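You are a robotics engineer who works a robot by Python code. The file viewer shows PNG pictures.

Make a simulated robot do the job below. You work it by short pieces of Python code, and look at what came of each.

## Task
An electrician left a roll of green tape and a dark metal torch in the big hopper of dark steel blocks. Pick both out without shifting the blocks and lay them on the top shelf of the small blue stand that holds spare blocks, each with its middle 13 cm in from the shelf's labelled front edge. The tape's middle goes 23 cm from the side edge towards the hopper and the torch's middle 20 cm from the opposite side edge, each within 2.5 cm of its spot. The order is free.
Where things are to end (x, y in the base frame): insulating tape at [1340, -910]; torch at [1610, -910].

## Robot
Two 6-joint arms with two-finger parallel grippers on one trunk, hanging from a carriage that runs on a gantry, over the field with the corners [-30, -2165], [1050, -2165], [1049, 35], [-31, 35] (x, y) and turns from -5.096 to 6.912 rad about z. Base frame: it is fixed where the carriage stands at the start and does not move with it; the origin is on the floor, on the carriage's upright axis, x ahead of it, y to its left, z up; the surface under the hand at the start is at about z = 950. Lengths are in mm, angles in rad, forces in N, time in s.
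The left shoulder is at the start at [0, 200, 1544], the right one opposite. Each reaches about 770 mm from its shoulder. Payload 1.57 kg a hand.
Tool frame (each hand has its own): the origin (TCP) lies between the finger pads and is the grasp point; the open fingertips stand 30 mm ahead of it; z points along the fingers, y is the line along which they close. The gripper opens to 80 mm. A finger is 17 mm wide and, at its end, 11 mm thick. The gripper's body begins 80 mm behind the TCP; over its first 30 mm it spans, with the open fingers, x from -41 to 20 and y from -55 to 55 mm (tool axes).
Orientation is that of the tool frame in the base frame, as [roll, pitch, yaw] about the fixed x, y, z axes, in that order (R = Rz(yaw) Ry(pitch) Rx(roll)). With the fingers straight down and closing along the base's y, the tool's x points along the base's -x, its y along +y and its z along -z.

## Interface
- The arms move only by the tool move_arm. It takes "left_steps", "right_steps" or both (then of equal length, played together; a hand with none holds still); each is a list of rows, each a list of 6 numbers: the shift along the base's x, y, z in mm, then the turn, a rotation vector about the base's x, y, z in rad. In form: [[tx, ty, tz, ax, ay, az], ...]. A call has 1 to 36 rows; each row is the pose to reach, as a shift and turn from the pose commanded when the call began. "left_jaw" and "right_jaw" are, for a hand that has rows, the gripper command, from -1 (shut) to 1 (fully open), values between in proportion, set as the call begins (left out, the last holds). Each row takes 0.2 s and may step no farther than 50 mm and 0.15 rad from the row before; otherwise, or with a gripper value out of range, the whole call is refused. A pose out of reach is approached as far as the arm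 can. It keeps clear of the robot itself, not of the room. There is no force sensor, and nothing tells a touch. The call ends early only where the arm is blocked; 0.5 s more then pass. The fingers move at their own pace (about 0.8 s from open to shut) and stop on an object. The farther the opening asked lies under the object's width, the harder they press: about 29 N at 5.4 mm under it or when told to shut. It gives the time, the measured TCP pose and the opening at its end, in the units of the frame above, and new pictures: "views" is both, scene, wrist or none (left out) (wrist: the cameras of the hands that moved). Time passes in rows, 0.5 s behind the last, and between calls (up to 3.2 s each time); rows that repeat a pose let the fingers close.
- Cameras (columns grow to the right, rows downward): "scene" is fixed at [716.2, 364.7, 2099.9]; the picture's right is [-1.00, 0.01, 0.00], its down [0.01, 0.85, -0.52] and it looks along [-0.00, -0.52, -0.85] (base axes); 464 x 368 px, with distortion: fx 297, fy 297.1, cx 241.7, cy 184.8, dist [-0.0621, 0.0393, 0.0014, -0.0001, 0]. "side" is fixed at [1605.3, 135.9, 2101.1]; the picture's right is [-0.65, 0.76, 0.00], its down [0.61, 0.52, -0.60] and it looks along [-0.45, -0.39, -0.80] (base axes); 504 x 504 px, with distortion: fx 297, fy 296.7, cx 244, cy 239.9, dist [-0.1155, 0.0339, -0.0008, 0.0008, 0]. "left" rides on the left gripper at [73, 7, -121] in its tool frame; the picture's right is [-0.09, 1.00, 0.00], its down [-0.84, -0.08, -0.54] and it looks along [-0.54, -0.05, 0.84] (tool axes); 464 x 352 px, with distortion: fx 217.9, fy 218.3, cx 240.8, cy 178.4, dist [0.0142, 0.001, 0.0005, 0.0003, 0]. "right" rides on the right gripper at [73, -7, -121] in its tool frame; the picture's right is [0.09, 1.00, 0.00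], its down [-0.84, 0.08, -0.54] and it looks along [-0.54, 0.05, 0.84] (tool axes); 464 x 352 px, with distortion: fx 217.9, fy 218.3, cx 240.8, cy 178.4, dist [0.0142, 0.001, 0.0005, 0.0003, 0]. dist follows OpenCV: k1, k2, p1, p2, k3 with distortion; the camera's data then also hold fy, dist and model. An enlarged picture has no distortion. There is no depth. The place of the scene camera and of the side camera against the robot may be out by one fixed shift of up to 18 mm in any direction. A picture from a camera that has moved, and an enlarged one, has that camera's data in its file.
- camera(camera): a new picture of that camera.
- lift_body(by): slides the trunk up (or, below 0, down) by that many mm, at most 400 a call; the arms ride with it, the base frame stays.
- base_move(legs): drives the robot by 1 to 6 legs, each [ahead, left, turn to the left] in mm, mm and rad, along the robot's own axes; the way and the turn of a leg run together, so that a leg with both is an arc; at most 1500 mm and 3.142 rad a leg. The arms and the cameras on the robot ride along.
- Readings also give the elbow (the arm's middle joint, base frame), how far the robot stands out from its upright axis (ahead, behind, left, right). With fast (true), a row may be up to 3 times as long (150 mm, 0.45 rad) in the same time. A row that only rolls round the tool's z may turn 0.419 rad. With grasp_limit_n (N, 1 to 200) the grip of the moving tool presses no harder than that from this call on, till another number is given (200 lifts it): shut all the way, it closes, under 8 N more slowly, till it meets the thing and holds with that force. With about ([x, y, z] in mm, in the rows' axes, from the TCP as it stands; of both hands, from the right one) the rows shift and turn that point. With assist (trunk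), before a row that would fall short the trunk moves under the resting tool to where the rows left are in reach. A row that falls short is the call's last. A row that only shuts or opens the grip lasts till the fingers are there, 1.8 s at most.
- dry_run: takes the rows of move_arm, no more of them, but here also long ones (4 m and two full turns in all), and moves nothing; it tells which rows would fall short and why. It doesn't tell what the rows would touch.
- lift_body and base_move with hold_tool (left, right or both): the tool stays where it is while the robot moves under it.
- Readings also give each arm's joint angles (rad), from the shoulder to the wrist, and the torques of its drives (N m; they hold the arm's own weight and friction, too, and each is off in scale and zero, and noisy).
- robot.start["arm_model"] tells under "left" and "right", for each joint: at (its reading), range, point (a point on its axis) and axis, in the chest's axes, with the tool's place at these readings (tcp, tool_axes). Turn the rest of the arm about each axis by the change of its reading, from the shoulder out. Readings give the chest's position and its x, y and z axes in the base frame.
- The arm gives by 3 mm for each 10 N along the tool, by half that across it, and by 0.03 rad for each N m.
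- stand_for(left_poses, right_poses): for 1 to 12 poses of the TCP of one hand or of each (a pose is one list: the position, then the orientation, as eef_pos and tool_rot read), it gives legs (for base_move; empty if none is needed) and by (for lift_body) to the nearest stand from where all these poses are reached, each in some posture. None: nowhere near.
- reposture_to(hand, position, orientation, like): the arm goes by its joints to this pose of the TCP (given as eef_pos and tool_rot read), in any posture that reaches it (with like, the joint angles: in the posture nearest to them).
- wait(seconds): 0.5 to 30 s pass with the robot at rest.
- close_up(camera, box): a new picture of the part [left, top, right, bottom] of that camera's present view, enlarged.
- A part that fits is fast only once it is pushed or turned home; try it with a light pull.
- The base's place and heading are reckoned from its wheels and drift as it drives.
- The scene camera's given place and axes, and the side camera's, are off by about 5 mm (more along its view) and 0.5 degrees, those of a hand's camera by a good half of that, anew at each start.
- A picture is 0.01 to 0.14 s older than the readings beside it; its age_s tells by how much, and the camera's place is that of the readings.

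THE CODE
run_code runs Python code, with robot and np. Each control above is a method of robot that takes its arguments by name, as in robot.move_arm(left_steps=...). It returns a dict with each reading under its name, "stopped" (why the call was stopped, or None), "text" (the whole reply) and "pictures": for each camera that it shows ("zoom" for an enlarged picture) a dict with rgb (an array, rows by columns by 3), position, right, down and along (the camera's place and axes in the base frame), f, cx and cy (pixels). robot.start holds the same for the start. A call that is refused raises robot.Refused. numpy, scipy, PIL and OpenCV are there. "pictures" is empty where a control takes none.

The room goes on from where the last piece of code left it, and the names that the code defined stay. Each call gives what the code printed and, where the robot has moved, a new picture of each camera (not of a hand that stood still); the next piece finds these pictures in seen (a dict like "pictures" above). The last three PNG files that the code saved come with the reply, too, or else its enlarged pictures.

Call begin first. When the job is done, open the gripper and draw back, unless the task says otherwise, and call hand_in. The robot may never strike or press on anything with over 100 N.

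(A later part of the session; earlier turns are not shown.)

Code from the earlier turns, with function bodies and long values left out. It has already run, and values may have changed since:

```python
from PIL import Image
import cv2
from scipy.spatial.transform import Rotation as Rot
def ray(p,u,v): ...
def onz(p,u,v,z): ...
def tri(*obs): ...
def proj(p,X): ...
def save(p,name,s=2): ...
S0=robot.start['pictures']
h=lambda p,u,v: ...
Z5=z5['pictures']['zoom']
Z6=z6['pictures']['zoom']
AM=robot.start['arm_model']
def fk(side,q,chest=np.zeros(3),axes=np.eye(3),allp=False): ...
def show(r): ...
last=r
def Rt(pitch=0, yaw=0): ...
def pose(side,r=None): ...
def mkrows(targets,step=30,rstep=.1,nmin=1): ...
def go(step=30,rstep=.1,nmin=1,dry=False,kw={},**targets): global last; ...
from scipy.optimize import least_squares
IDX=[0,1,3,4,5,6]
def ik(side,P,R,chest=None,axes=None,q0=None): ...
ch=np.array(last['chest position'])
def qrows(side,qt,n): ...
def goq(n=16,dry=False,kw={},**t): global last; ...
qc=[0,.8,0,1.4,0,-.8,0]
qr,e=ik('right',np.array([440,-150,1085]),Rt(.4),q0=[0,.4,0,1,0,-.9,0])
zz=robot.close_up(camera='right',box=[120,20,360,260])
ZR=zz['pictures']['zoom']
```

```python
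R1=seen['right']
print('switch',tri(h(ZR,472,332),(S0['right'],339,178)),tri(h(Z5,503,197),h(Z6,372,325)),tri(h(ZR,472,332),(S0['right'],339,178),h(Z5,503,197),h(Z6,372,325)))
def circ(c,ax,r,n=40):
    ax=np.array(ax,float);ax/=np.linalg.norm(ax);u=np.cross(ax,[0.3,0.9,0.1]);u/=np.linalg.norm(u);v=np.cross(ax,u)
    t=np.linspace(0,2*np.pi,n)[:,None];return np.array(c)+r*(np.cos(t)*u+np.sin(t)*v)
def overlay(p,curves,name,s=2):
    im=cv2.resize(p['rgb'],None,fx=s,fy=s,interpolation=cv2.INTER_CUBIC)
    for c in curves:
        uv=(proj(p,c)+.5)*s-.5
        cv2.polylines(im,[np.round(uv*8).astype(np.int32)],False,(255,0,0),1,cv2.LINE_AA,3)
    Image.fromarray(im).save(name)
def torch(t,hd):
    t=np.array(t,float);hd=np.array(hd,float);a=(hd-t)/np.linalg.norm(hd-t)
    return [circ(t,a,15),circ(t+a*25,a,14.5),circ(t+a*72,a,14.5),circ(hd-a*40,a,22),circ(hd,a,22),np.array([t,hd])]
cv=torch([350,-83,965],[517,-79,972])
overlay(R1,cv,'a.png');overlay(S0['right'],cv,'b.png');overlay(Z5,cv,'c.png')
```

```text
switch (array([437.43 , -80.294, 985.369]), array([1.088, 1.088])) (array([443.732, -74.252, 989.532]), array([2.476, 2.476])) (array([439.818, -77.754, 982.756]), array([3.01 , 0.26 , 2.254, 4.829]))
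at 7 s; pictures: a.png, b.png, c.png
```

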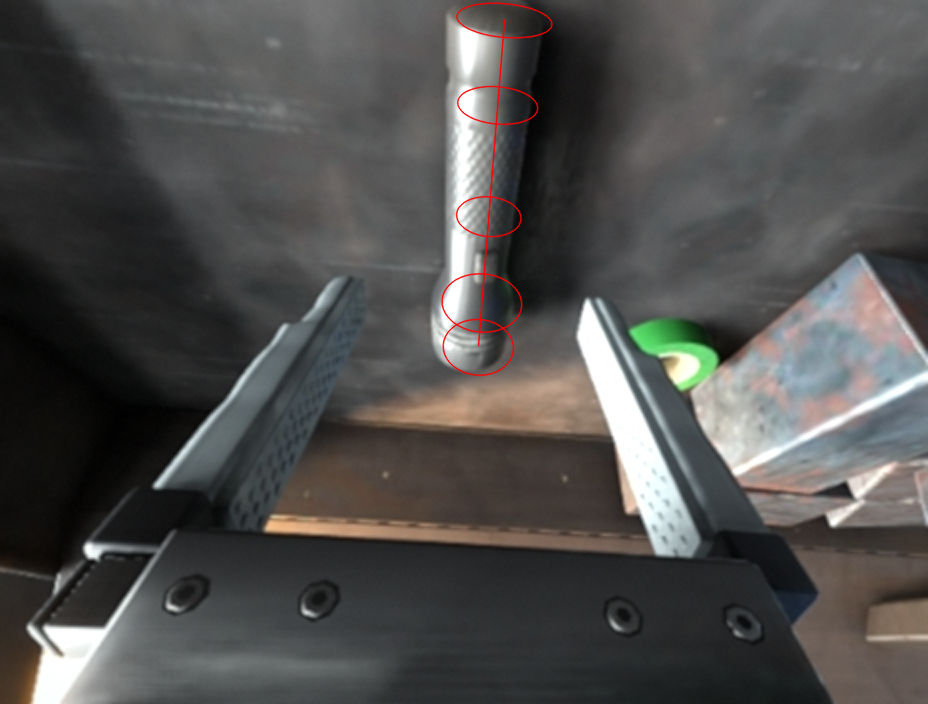

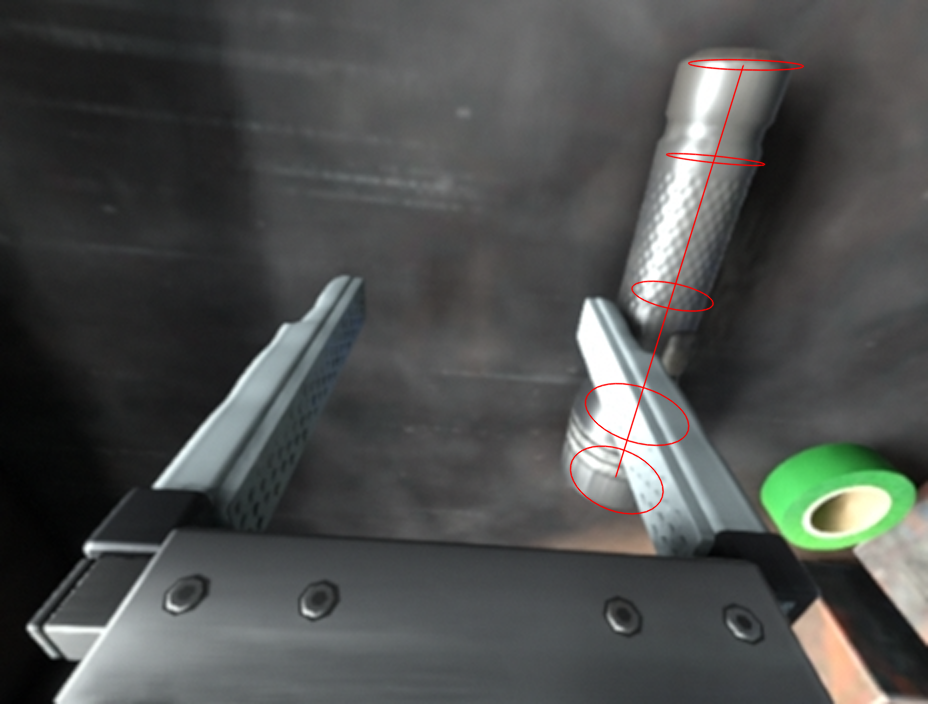

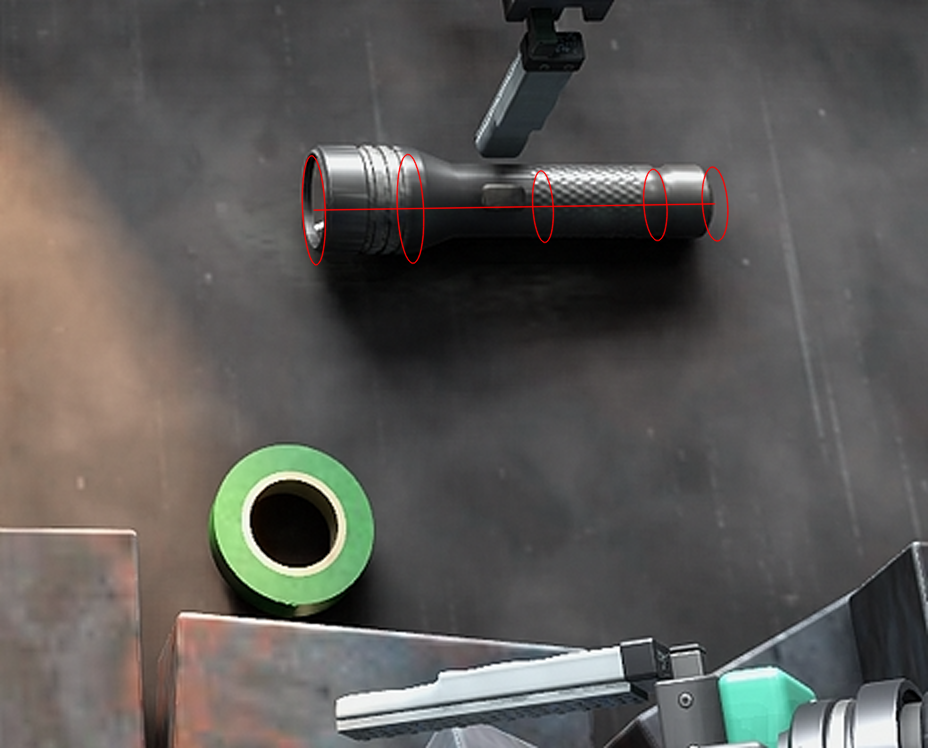

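```python
print('floor speck',tri(h(R1,273,43),h(S0['right'],463,112)))
last=robot.lift_body(by=-35);show(last)
print(ik('right',np.array([406,-85,985]),Rt(.4,.01)))
go(right=([406,-85,1000],Rt(.4,.01)),step=10,kw=dict(right_jaw=0.5));show(last)
```

```text
floor speck (array([ 369.962, -164.61 ,  950.092]), array([0.228, 0.228]))
stopped None
t 8.1
left_eef_pos [673.0, 199.9, 1482.5]
left_tool_rot [-3.121, 1.4, -3.123]
left_gripper_width 80.1
left_joint angles [0.003, 0.796, 0.0, 1.398, 0.009, -0.794, -0.005]
left_elbow [238.9, 201.4, 1407.5]
right_eef_pos [410.0, -83.3, 1014.0]
right_tool_rot [3.135, 0.405, 3.134]
right_gripper_width 79.9
right_joint angles [-0.347, 0.318, 0.0, 0.965, -0.168, -0.904, 0.433]
right_elbow [118.6, -154.2, 1317.2]
trunk travel left (down, up) [-597.0, 39.0]
robot x, y, heading [2.4, -0.4, 0.003]
chest position [-0.3, 0.3, 1596.8]
(array([-0.342,  0.38 ,  0.   ,  0.725, -0.191, -0.733,  0.45 ]), 0.0)
stopped None
t 9.1
left_eef_pos [672.9, 200.0, 1482.2]
left_tool_rot [-3.119, 1.4, -3.123]
left_gripper_width 80.1
left_joint angles [0.005, 0.796, 0.0, 1.398, 0.01, -0.792, -0.005]
left_elbow [238.9, 201.4, 1407.5]
right_eef_pos [406.3, -84.4, 999.6]
right_tool_rot [-3.139, 0.403, -3.129]
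right_gripper_width 60.2
right_joint angles [-0.347, 0.33, 0.0, 0.88, -0.178, -0.836, 0.431]
right_elbow [122.6, -154.9, 1324.2]
trunk travel left (down, up) [-597.0, 39.0]
robot x, y, heading [2.4, -0.4, 0.003]
chest position [-0.3, 0.3, 1596.8]
at 9 s; pictures: scene, right, left, side
```

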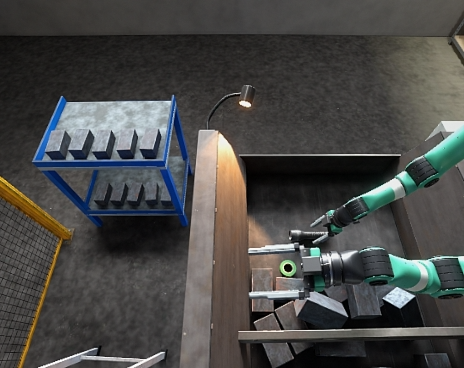

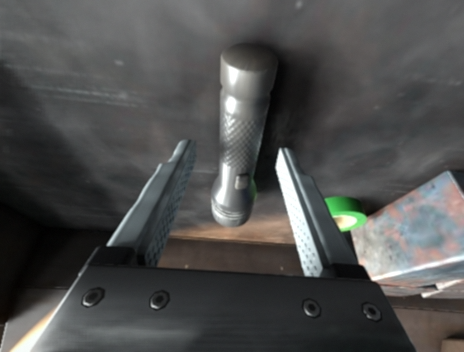

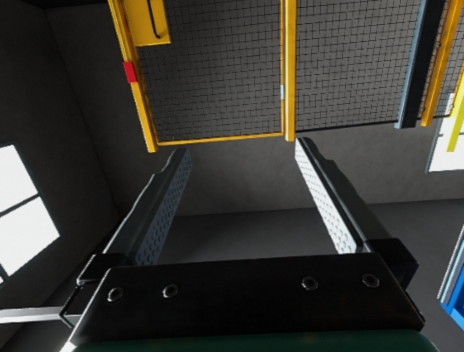

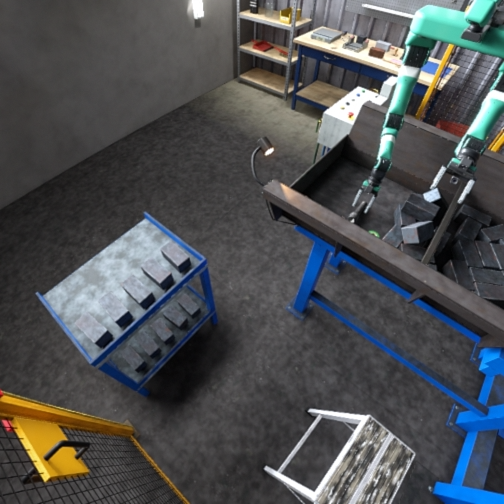

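```python
go(right=([407,-85,984.5],Rt(.4,.01)),step=5);show(last)
def jaw(side,v,n=1,**kw):
    global last
    last=robot.move_arm(**{side+'_steps':[[0]*6]*n,side+'_jaw':v},**kw);return last
jaw('right',-1,n=7);show(last)
G_torch=pose('right')
```

```text
stopped None
t 10.3
left_eef_pos [673.0, 200.0, 1482.2]
left_tool_rot [-3.121, 1.4, -3.123]
left_gripper_width 80.1
left_joint angles [0.005, 0.796, 0.0, 1.398, 0.01, -0.792, -0.005]
left_elbow [238.9, 201.4, 1407.5]
right_eef_pos [407.5, -84.6, 986.0]
right_tool_rot [-3.14, 0.394, -3.131]
right_gripper_width 60.2
right_joint angles [-0.342, 0.394, 0.0, 0.695, -0.192, -0.724, 0.452]
right_elbow [137.8, -152.0, 1330.0]
trunk travel left (down, up) [-597.0, 39.0]
robot x, y, heading [2.4, -0.4, 0.003]
chest position [-0.3, 0.3, 1596.8]
stopped None
t 12.5
left_eef_pos [672.9, 199.9, 1482.1]
left_tool_rot [-3.119, 1.4, -3.123]
left_gripper_width 80.1
left_joint angles [0.005, 0.796, 0.0, 1.398, 0.01, -0.792, -0.005]
left_elbow [238.9, 201.4, 1407.5]
right_eef_pos [407.6, -84.3, 986.2]
right_tool_rot [-3.14, 0.394, -3.131]
right_gripper_width 29.4
right_joint angles [-0.342, 0.396, 0.0, 0.695, -0.192, -0.724, 0.452]
right_elbow [137.8, -152.0, 1330.0]
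trunk travel left (down, up) [-597.0, 39.0]
robot x, y, heading [2.4, -0.4, 0.003]
chest position [-0.3, 0.3, 1596.8]
at 13 s; pictures: scene, right, side
```

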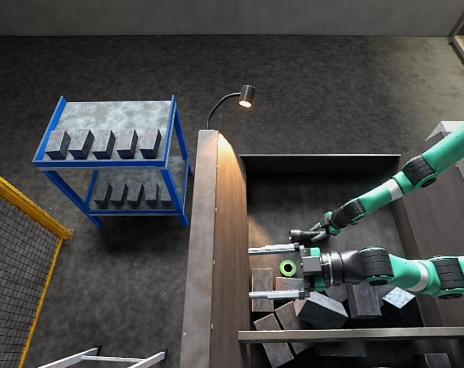

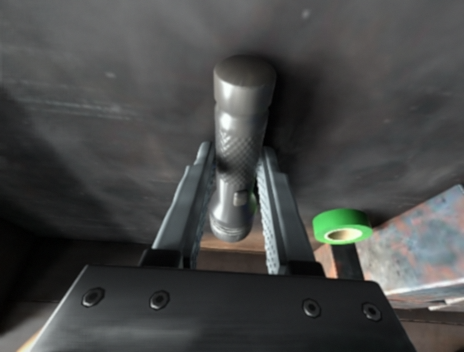

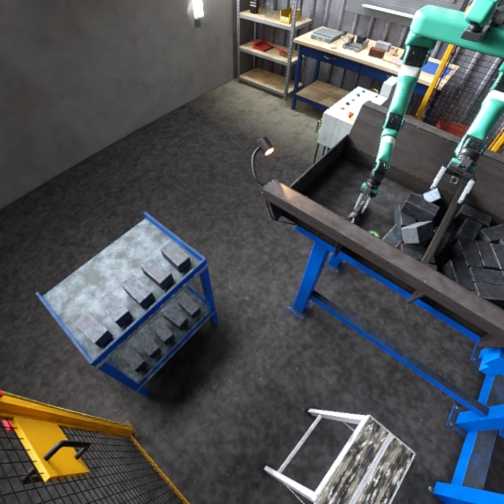

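```python
RG=seen['right']
go(right=([408,-85,1015],None),step=8)
last=robot.lift_body(by=36);show(last)
```

```text
stopped None
t 15.1
left_eef_pos [672.6, 201.3, 1515.9]
left_tool_rot [-3.119, 1.4, -3.123]
left_gripper_width 80.1
left_joint angles [0.003, 0.798, 0.0, 1.395, 0.01, -0.792, -0.005]
left_elbow [240.4, 198.6, 1444.7]
right_eef_pos [407.4, -84.8, 1050.2]
right_tool_rot [-3.14, 0.395, -3.132]
right_gripper_width 29.4
right_joint angles [-0.342, 0.304, 0.0, 0.991, -0.159, -0.927, 0.405]
right_elbow [116.3, -157.0, 1353.3]
trunk travel left (down, up) [-633.0, 3.0]
robot x, y, heading [2.4, -0.4, 0.003]
chest position [1.5, -0.1, 1631.9]
at 15 s; pictures: scene, right, left, side
```

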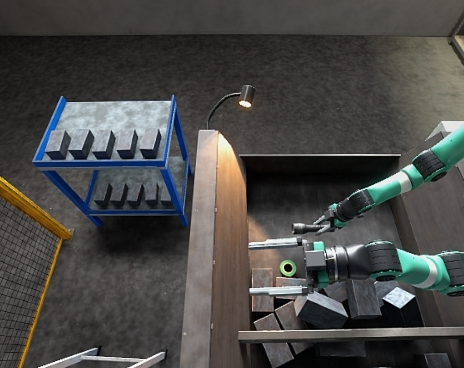

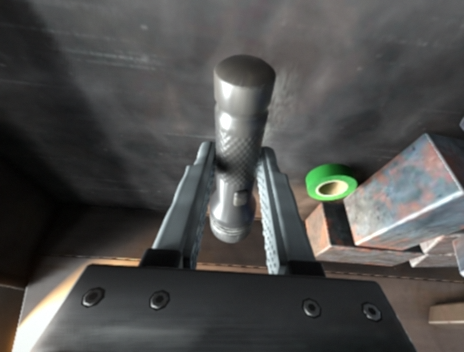

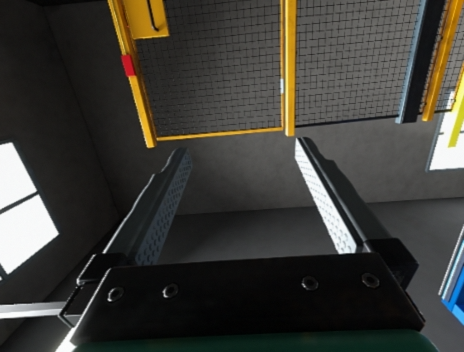

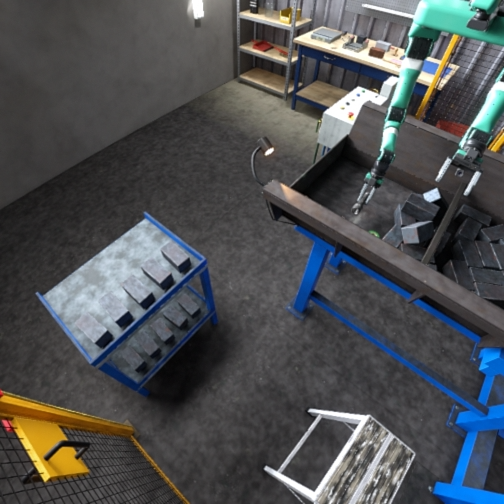

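```python
R2=seen['right']
zz=robot.close_up(camera='right',box=[280,120,440,280]);ZT=zz['pictures']['zoom']
print('tape top',tri((RG,343,234),(R2,334,187),(S0['right'],424,255.5)))
print('tape top w scene',tri((RG,343,234),(R2,334,187),(S0['right'],424,255.5),h(Z5,294,524)))
print('blk1 corner',tri((R2,343,201),h(Z5,180,613)), 'blk2 corner',tri((R2,323,202),h(Z5,136,532)))
cv=[circ([537,48,969],[0,0,1],31),circ([537,48,950],[0,0,1],31),circ([537,48,969],[0,0,1],17)]
overlay(ZT,cv,'a.png');overlay(S0['right'],cv,'b.png');overlay(Z5,cv,'c.png')
goq(right=qc,dry=True,n=24)
```

```text
tape top (array([532.269,  49.247, 970.353]), array([0.907, 1.07 , 0.605]))
tape top w scene (array([534.676,  50.216, 969.212]), array([1.173, 1.575, 0.681, 2.022]))
blk1 corner (array([579.97 ,  83.736, 963.212]), array([3.504, 3.504])) blk2 corner (array([593.443,  54.802, 961.488]), array([6.398, 6.398]))
right [[ 426.  -84. 1065.]
 [ 494.  -85. 1128.]
 [ 555.  -97. 1200.]
 [ 604. -116. 1279.]
 [ 642. -143. 1364.]
 [ 665. -174. 1452.]]
every row is in reach
at 15 s; pictures: scene, side, a.png, b.png, c.png
```

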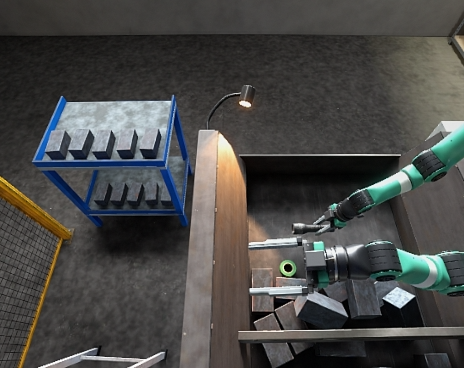

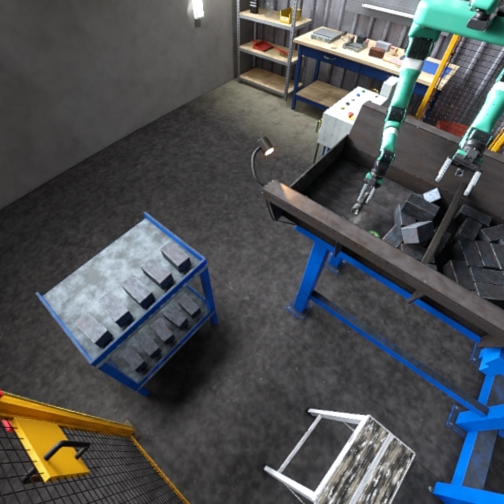

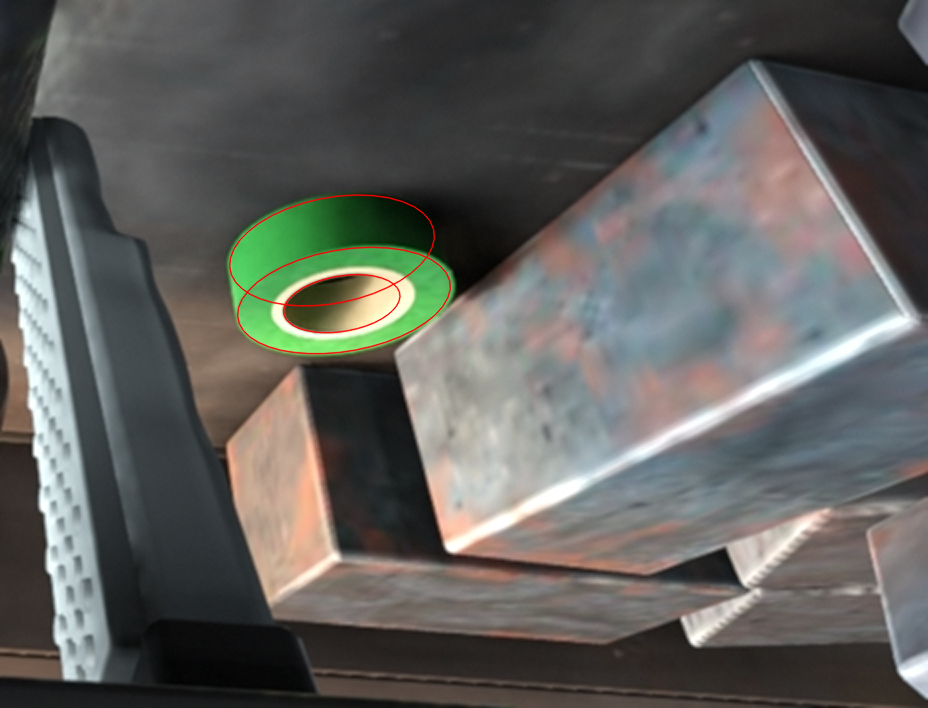

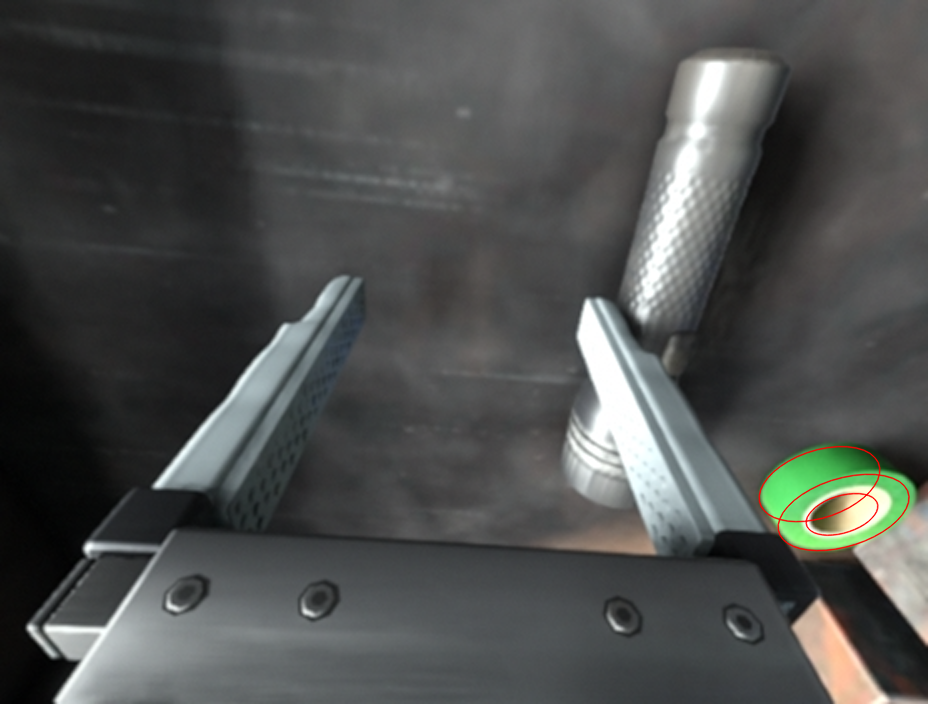

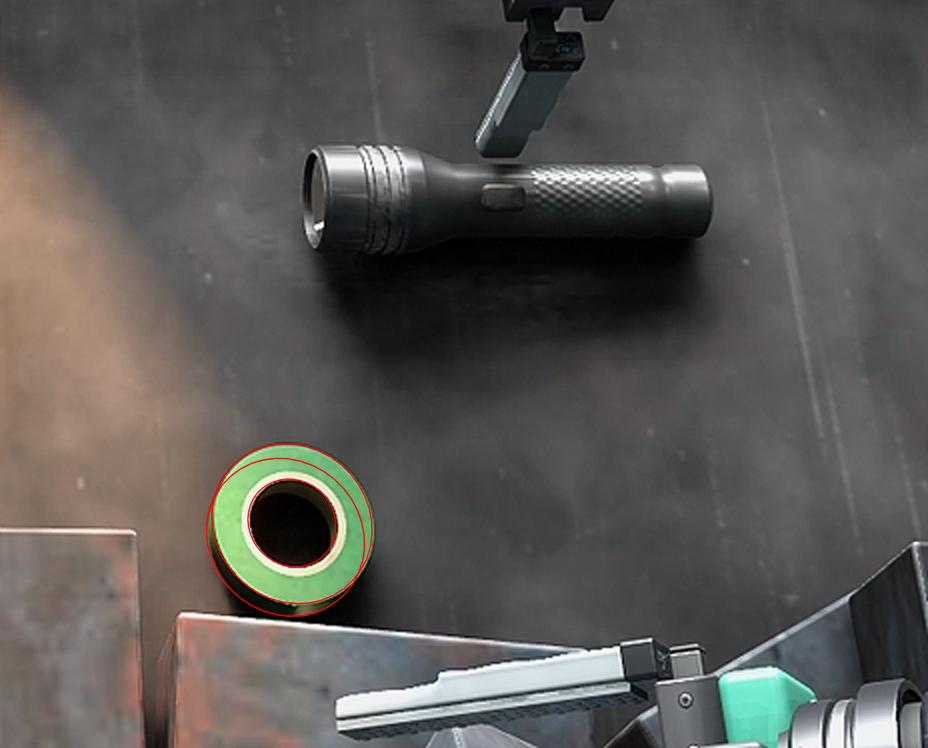

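```python
print('blk1 top corner',tri(h(ZT,449,549),h(Z5,180,613)), 'blk2 top corner',tri(h(ZT,335,555),h(Z5,136,532)))
print('blk1 bottom',onz(*h(ZT,395,352),950),onz(*h(ZT,753,62),950),'blk2 bottom',onz(*h(ZT,301,366),950),onz(*h(ZT,227,445),950))
print('blk1 top2',onz(*h(ZT,915,320),1022))
goq(right=qc,n=28);show(last)
zz=robot.close_up(camera='scene',box=[240,230,380,350]);Z7=zz['pictures']['zoom'];save(Z7,'a.png')
zz=robot.close_up(camera='side',box=[360,170,470,280]);Z8=zz['pictures']['zoom'];save(Z8,'b.png')
```

```text
blk1 top corner (array([ 589.413,   96.296, 1025.642]), array([0.134, 0.134])) blk2 top corner (array([ 603.904,   65.728, 1024.796]), array([1.12, 1.12]))
blk1 bottom [593.875  98.173 950.   ] [443.368 115.003 950.   ] blk2 bottom [609.737  68.654 950.   ] [685.3    65.525 950.   ]
blk1 top2 [ 446.367  119.574 1022.   ]
stopped None
t 21.2
left_eef_pos [672.7, 201.4, 1516.3]
left_tool_rot [-3.119, 1.4, -3.123]
left_gripper_width 80.1
left_joint angles [0.005, 0.799, 0.0, 1.395, 0.01, -0.792, -0.005]
left_elbow [240.4, 198.6, 1444.7]
right_eef_pos [672.1, -201.1, 1518.9]
right_tool_rot [-3.113, 1.399, -3.11]
right_gripper_width 0.1
right_joint angles [0.003, 0.803, 0.0, 1.395, 0.009, -0.798, -0.012]
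right_elbow [241.0, -202.1, 1448.7]
trunk travel left (down, up) [-633.0, 3.0]
robot x, y, heading [2.4, -0.4, 0.003]
chest position [1.5, -0.1, 1631.9]
at 21 s; pictures: scene, right, side, a.png, b.png
```

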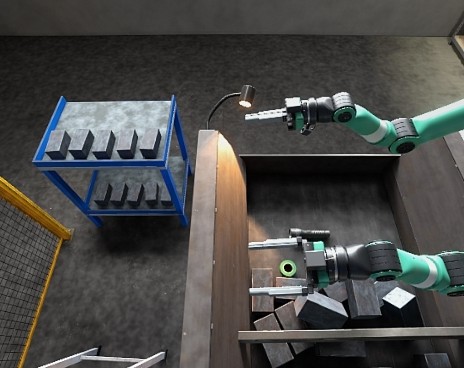

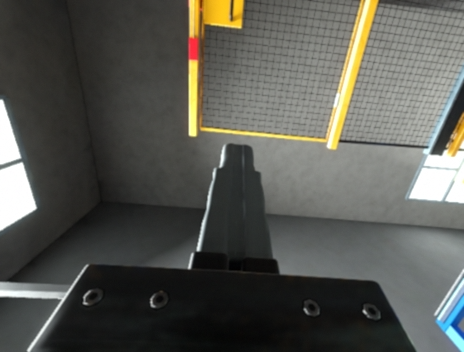

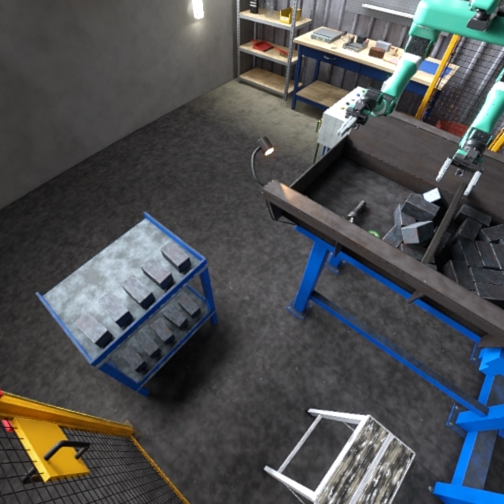

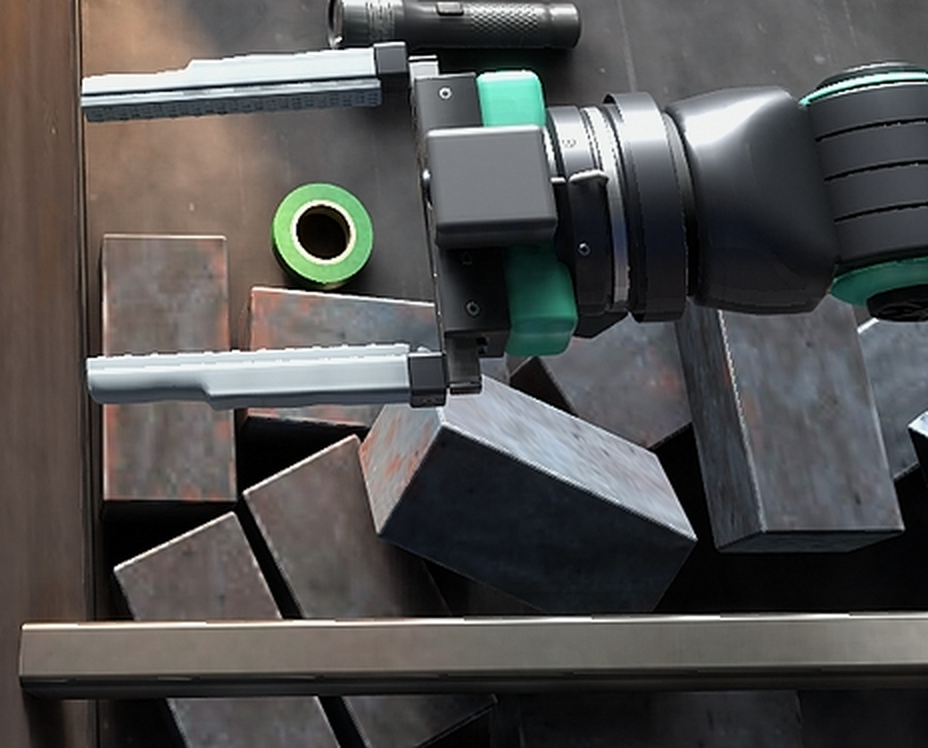

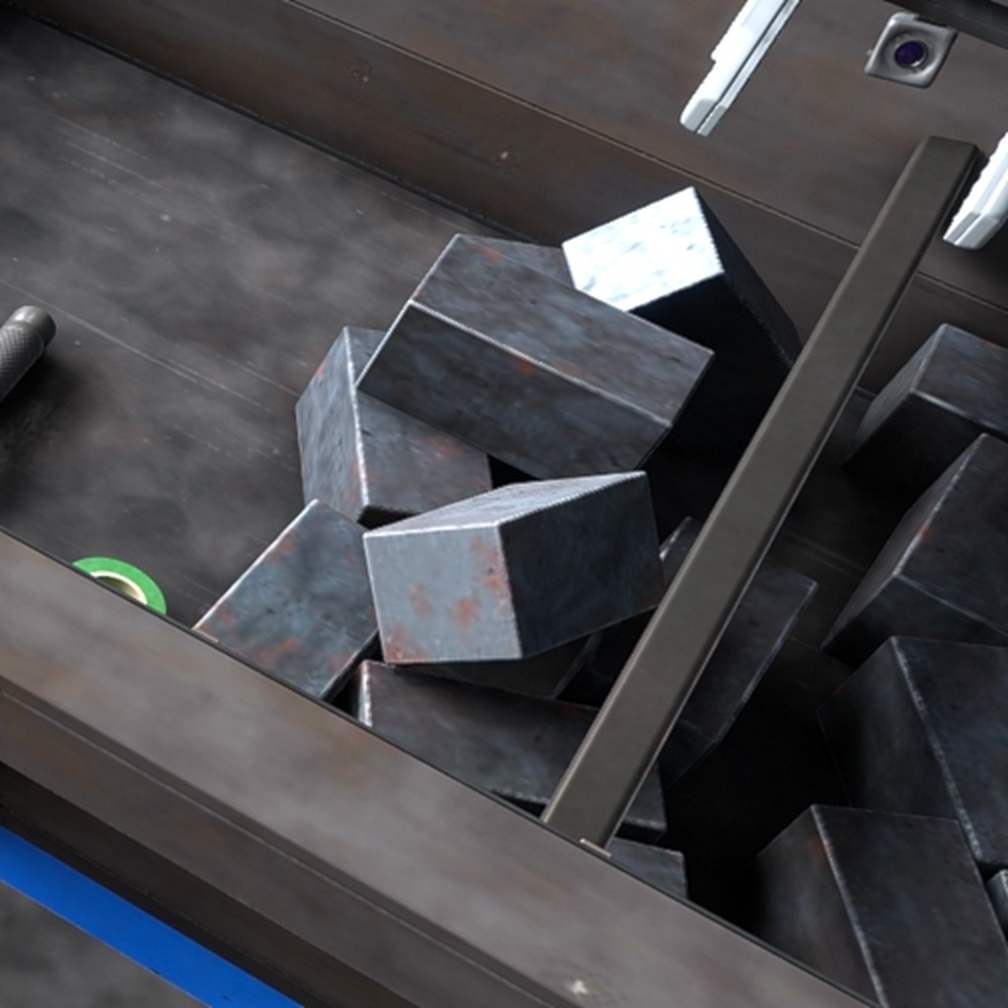

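```python
z=robot.close_up(camera='scene',box=[270,215,340,290]);Z9=z['pictures']['zoom']
z=robot.close_up(camera='side',box=[335,190,400,255]);Z10=z['pictures']['zoom']
save(Z9,'a.png');save(Z10,'b.png')
a=np.hstack([RG['rgb'][30:280,170:300],R2['rgb'][30:280,170:300]]);Image.fromarray(a).resize((260*4,250*4),Image.LANCZOS).save('c.png')
```

```text
at 21 s; pictures: a.png, b.png, c.png
```

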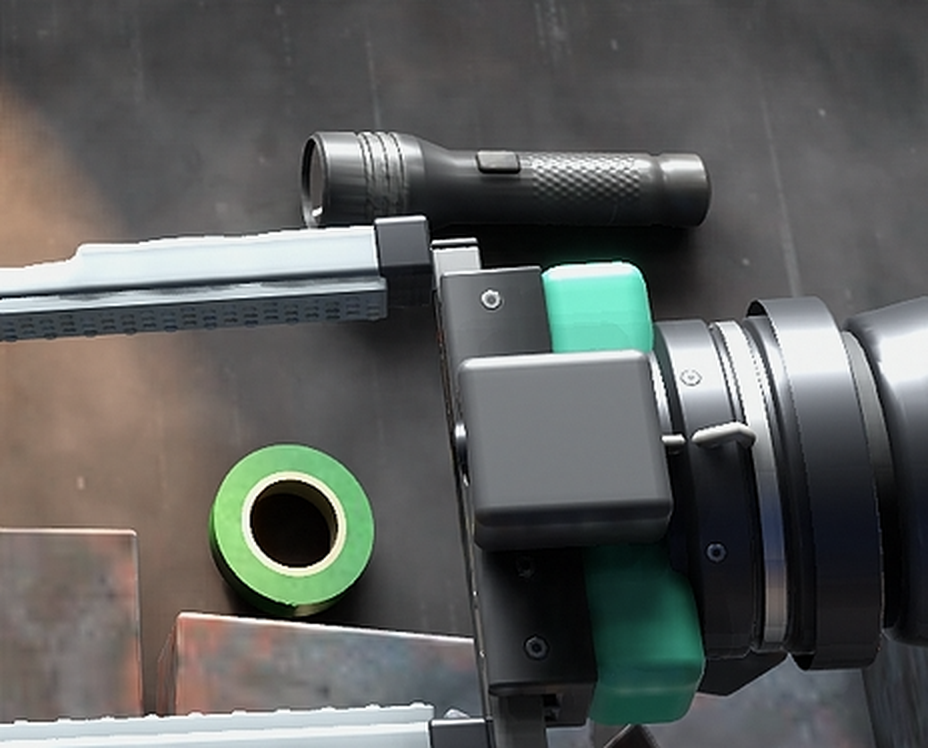

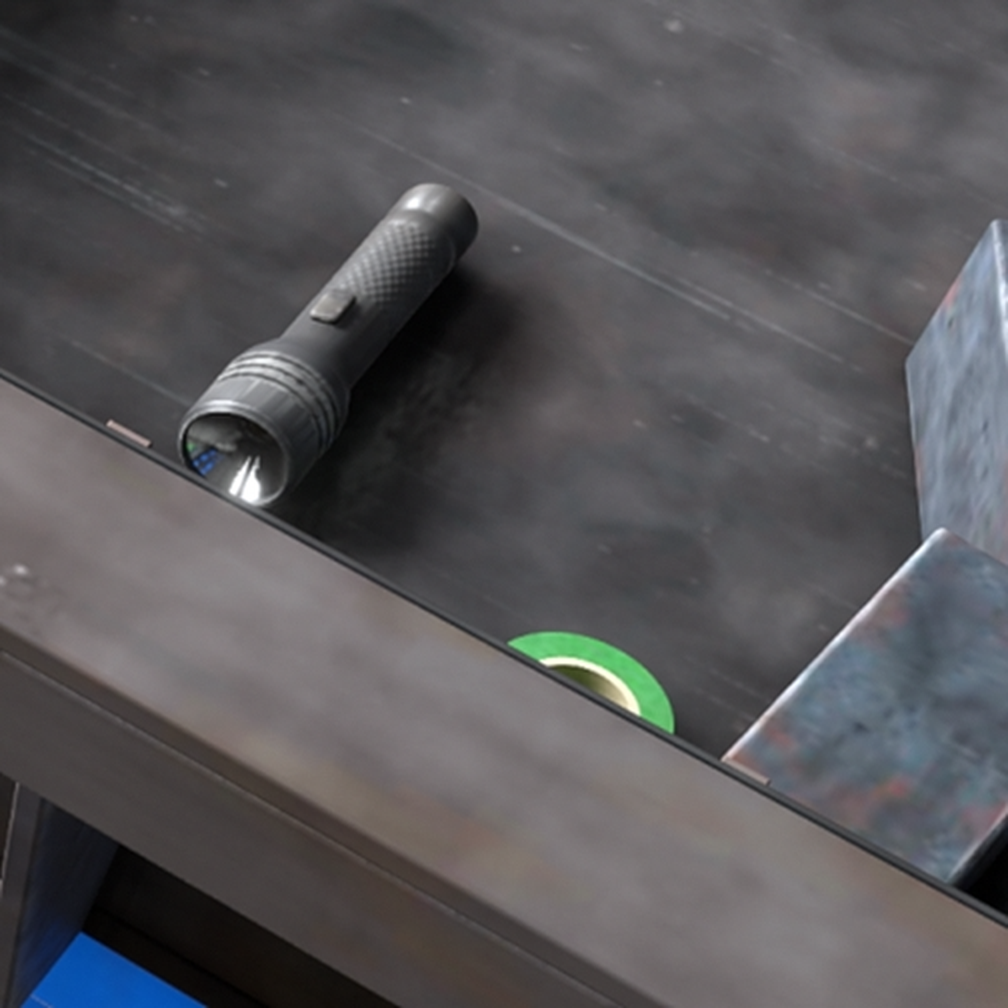

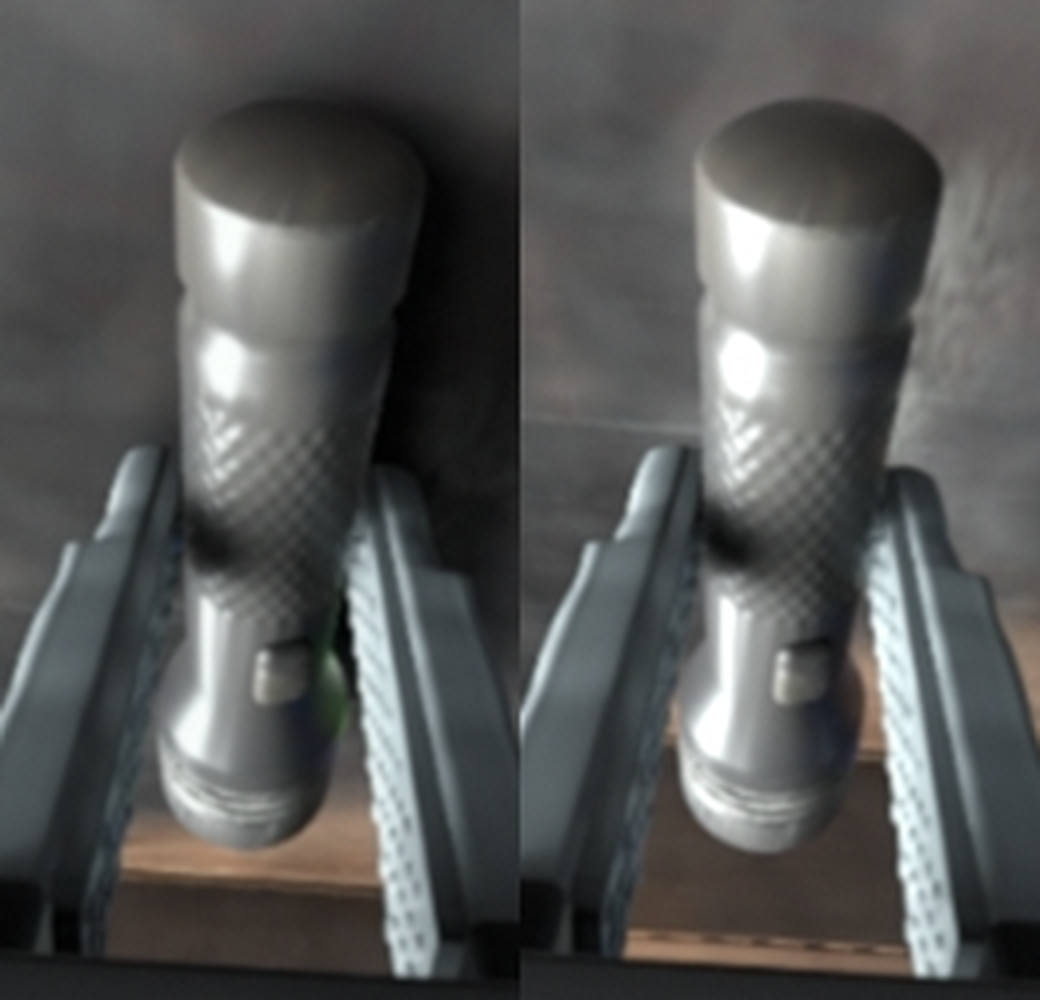

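```python
qr,e=ik('right',np.array([430,-90,1060]),Rt(.42),q0=[0,.4,0,1,0,-.9,0]);print(qr,e)
goq(right=qr,n=24,kw=dict(right_jaw=0.5))
last=robot.lift_body(by=-45);show(last)
R3=robot.camera(camera='right')['pictures']['right']
cv=torch([349,-91,965],[516,-91,972])
overlay(R3,cv,'a.png')
```

```text
[-0.315  0.353  0.     0.954 -0.16  -0.911  0.388] 0.0
stopped None
t 27.7
left_eef_pos [672.1, 199.8, 1472.9]
left_tool_rot [-3.119, 1.4, -3.123]
left_gripper_width 80.1
left_joint angles [0.003, 0.799, 0.0, 1.395, 0.009, -0.792, -0.003]
left_elbow [241.4, 197.7, 1400.2]
right_eef_pos [429.1, -90.2, 1015.3]
right_tool_rot [-3.141, 0.422, 3.138]
right_gripper_width 59.8
right_joint angles [-0.314, 0.354, 0.0, 0.948, -0.164, -0.908, 0.394]
right_elbow [130.1, -158.0, 1313.9]
trunk travel left (down, up) [-588.0, 48.0]
robot x, y, heading [2.4, -0.4, 0.003]
chest position [0.2, 0.8, 1588.1]
at 28 s; pictures: scene, right, left, side, a.png
```

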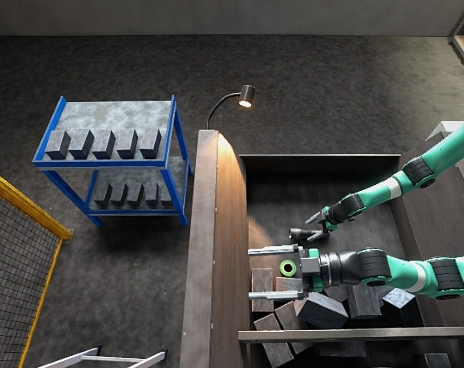

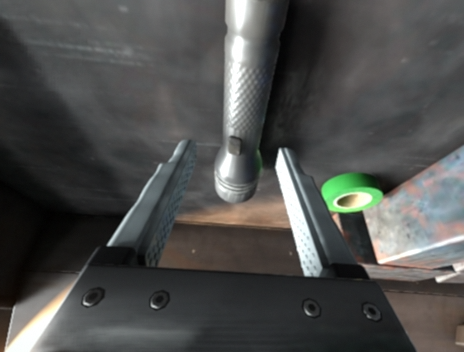

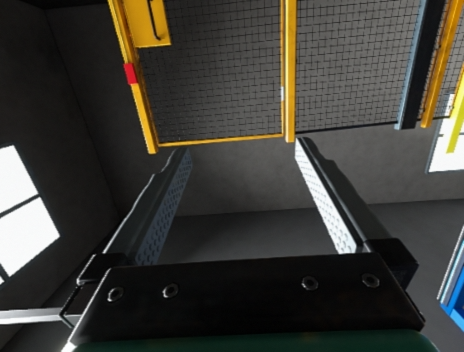

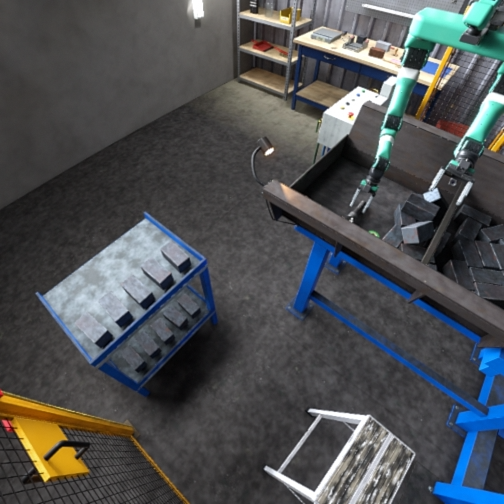

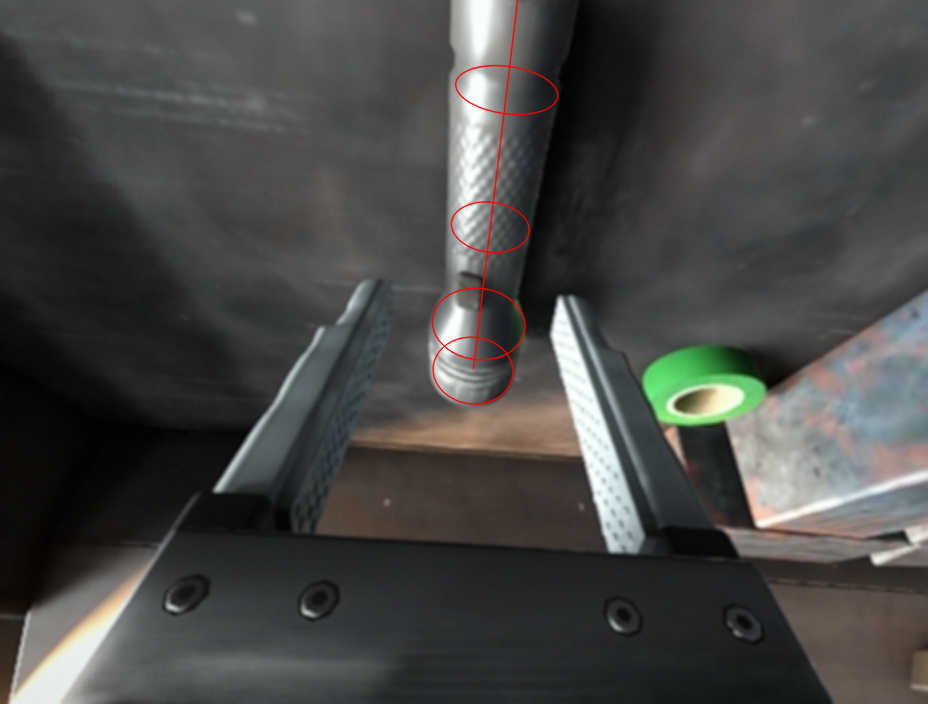

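```python
print(ik('right',np.array([435,-91.5,982]),Rt(.4,0)))
go(right=([435,-91.5,990],Rt(.4,0)),step=8);print(pose('right')[0])
go(right=([435,-91.5,981.8],Rt(.4,0)),step=4);show(last)
print(last['right_joint torques'])
R4=robot.camera(camera='right')['pictures']['right']
jaw('right',-1,n=7);show(last);print(last['right_joint torques'])
G_torch=pose('right')
RG=robot.camera(camera='right')['pictures']['right']
z=robot.close_up(camera='right',box=[170,100,310,260]);ZG=z['pictures']['zoom'];save(ZG,'a.png')
z=robot.close_up(camera='side',box=[335,190,400,255]);save(z['pictures']['zoom'],'b.png')
```

```text
(array([-0.3  ,  0.542,  0.   ,  0.451, -0.2  , -0.618,  0.441]), 0.0)
[435.9 -91.7 992.3]
stopped None
t 29.9
left_eef_pos [672.2, 199.6, 1472.5]
left_tool_rot [-3.119, 1.4, -3.123]
left_gripper_width 80.1
left_joint angles [0.003, 0.798, 0.0, 1.393, 0.009, -0.791, -0.003]
left_elbow [241.4, 197.7, 1400.2]
right_eef_pos [434.5, -92.7, 980.5]
right_tool_rot [3.141, 0.398, -3.138]
right_gripper_width 59.4
right_joint angles [-0.3, 0.562, 0.0, 0.4, -0.206, -0.59, 0.447]
right_elbow [181.4, -144.9, 1348.2]
trunk travel left (down, up) [-588.0, 48.0]
robot x, y, heading [2.4, -0.4, 0.003]
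chest position [0.2, 0.7, 1588.1]
[-0.34, 9.9, 0.64, 1.13, 0.07, 0.2, 0.05]
stopped None
t 31.9
left_eef_pos [672.1, 199.9, 1472.5]
left_tool_rot [-3.121, 1.4, -3.124]
left_gripper_width 80.1
left_joint angles [0.003, 0.798, 0.0, 1.393, 0.009, -0.792, -0.003]
left_elbow [241.4, 197.7, 1400.2]
right_eef_pos [434.7, -92.8, 981.6]
right_tool_rot [3.141, 0.398, -3.138]
right_gripper_width 29.0
right_joint angles [-0.3, 0.543, 0.0, 0.442, -0.199, -0.611, 0.438]
right_elbow [179.6, -144.8, 1341.4]
trunk travel left (down, up) [-588.0, 48.0]
robot x, y, heading [2.4, -0.4, 0.003]
chest position [0.2, 0.9, 1588.1]
[0.35, 10.8, 0.85, 1.15, -0.19, 0.11, 0.08]
at 32 s; pictures: scene, right, side, a.png, b.png
```

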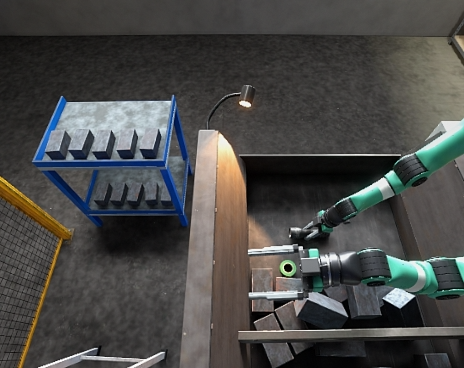

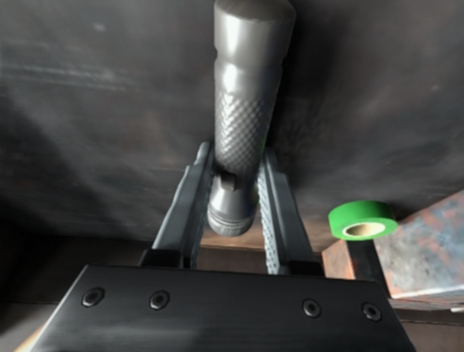

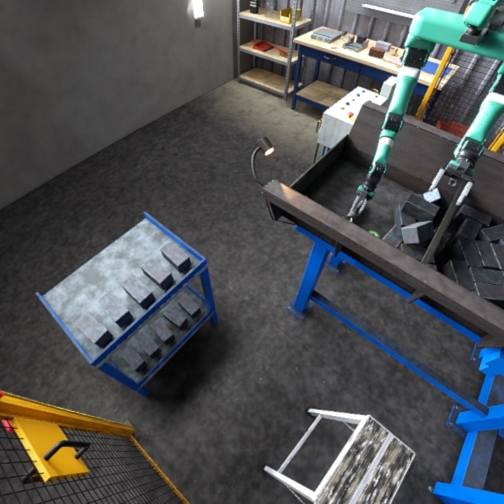

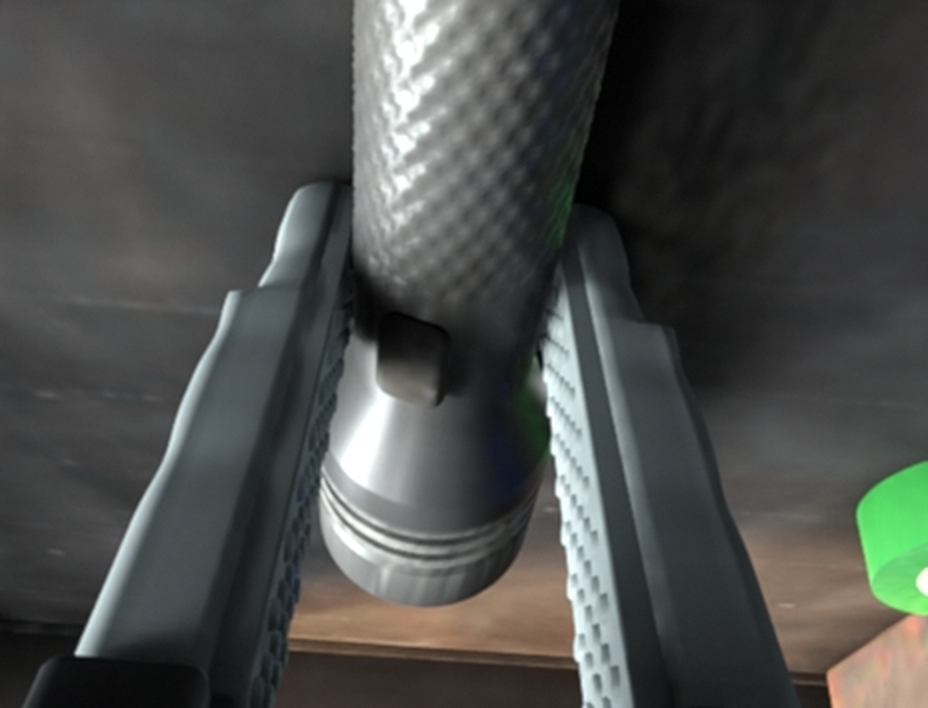

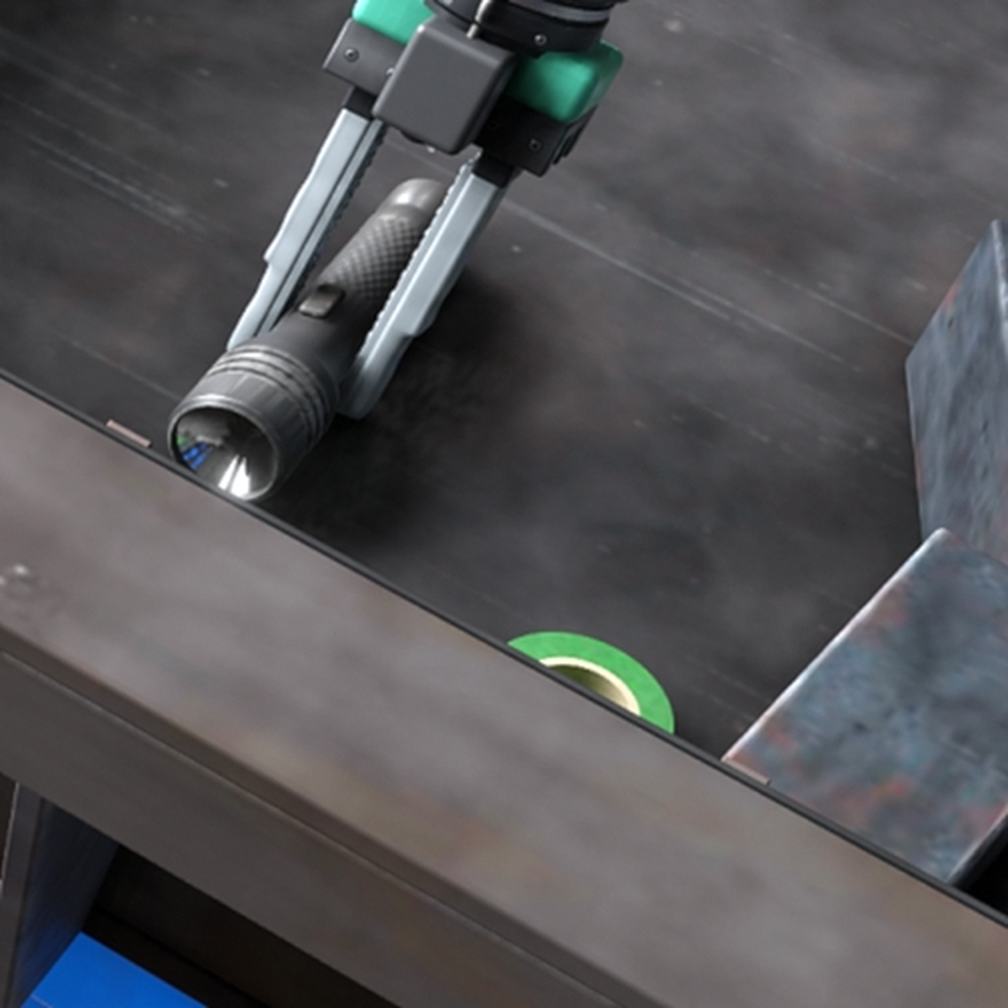

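```python
K=dict(right_jaw=-1)
def wd(): print(last['t'],last['right_gripper_width'],last['right_eef_pos'],last['right_joint torques'])
go(right=([435,-92,1007],None),step=5,kw=K);wd()
A=robot.camera(camera='right')['pictures']['right']
last=robot.wait(seconds=5);wd()
go(right=([445,-105,1012],Rt(.5)),step=8,rstep=.05,kw=K);wd()
go(right=([435,-92,1010],Rt(.42)),step=8,rstep=.05,kw=K);wd()
last=robot.wait(seconds=3);wd()
B=robot.camera(camera='right')['pictures']['right']
def cmp(*ps,name='c.png'):
    a=np.hstack([p['rgb'][0:280,170:310] for p in ps]);Image.fromarray(a).resize((a.shape[1]*3,a.shape[0]*3),Image.LANCZOS).save(name)
cmp(RG,A,B)
```

```text
33.5 29.0 [434.0, -92.4, 1005.3] [0.02, 11.15, 0.53, 2.77, -0.19, 0.43, 0.06]
38.5 29.0 [434.2, -92.4, 1005.3] [0.09, 11.01, 0.69, 2.56, -0.14, 0.47, 0.06]
39.7 29.0 [444.7, -103.5, 1011.6] [0.48, 10.46, 0.42, 3.28, -0.14, 0.49, 0.02]
40.7 29.0 [434.3, -92.4, 1010.8] [-0.36, 11.37, 0.49, 3.0, -0.27, 0.57, 0.12]
43.7 29.0 [434.5, -92.1, 1010.6] [-0.05, 10.9, 0.58, 2.99, -0.23, 0.5, 0.06]
at 44 s; pictures: scene, right, side, c.png
```

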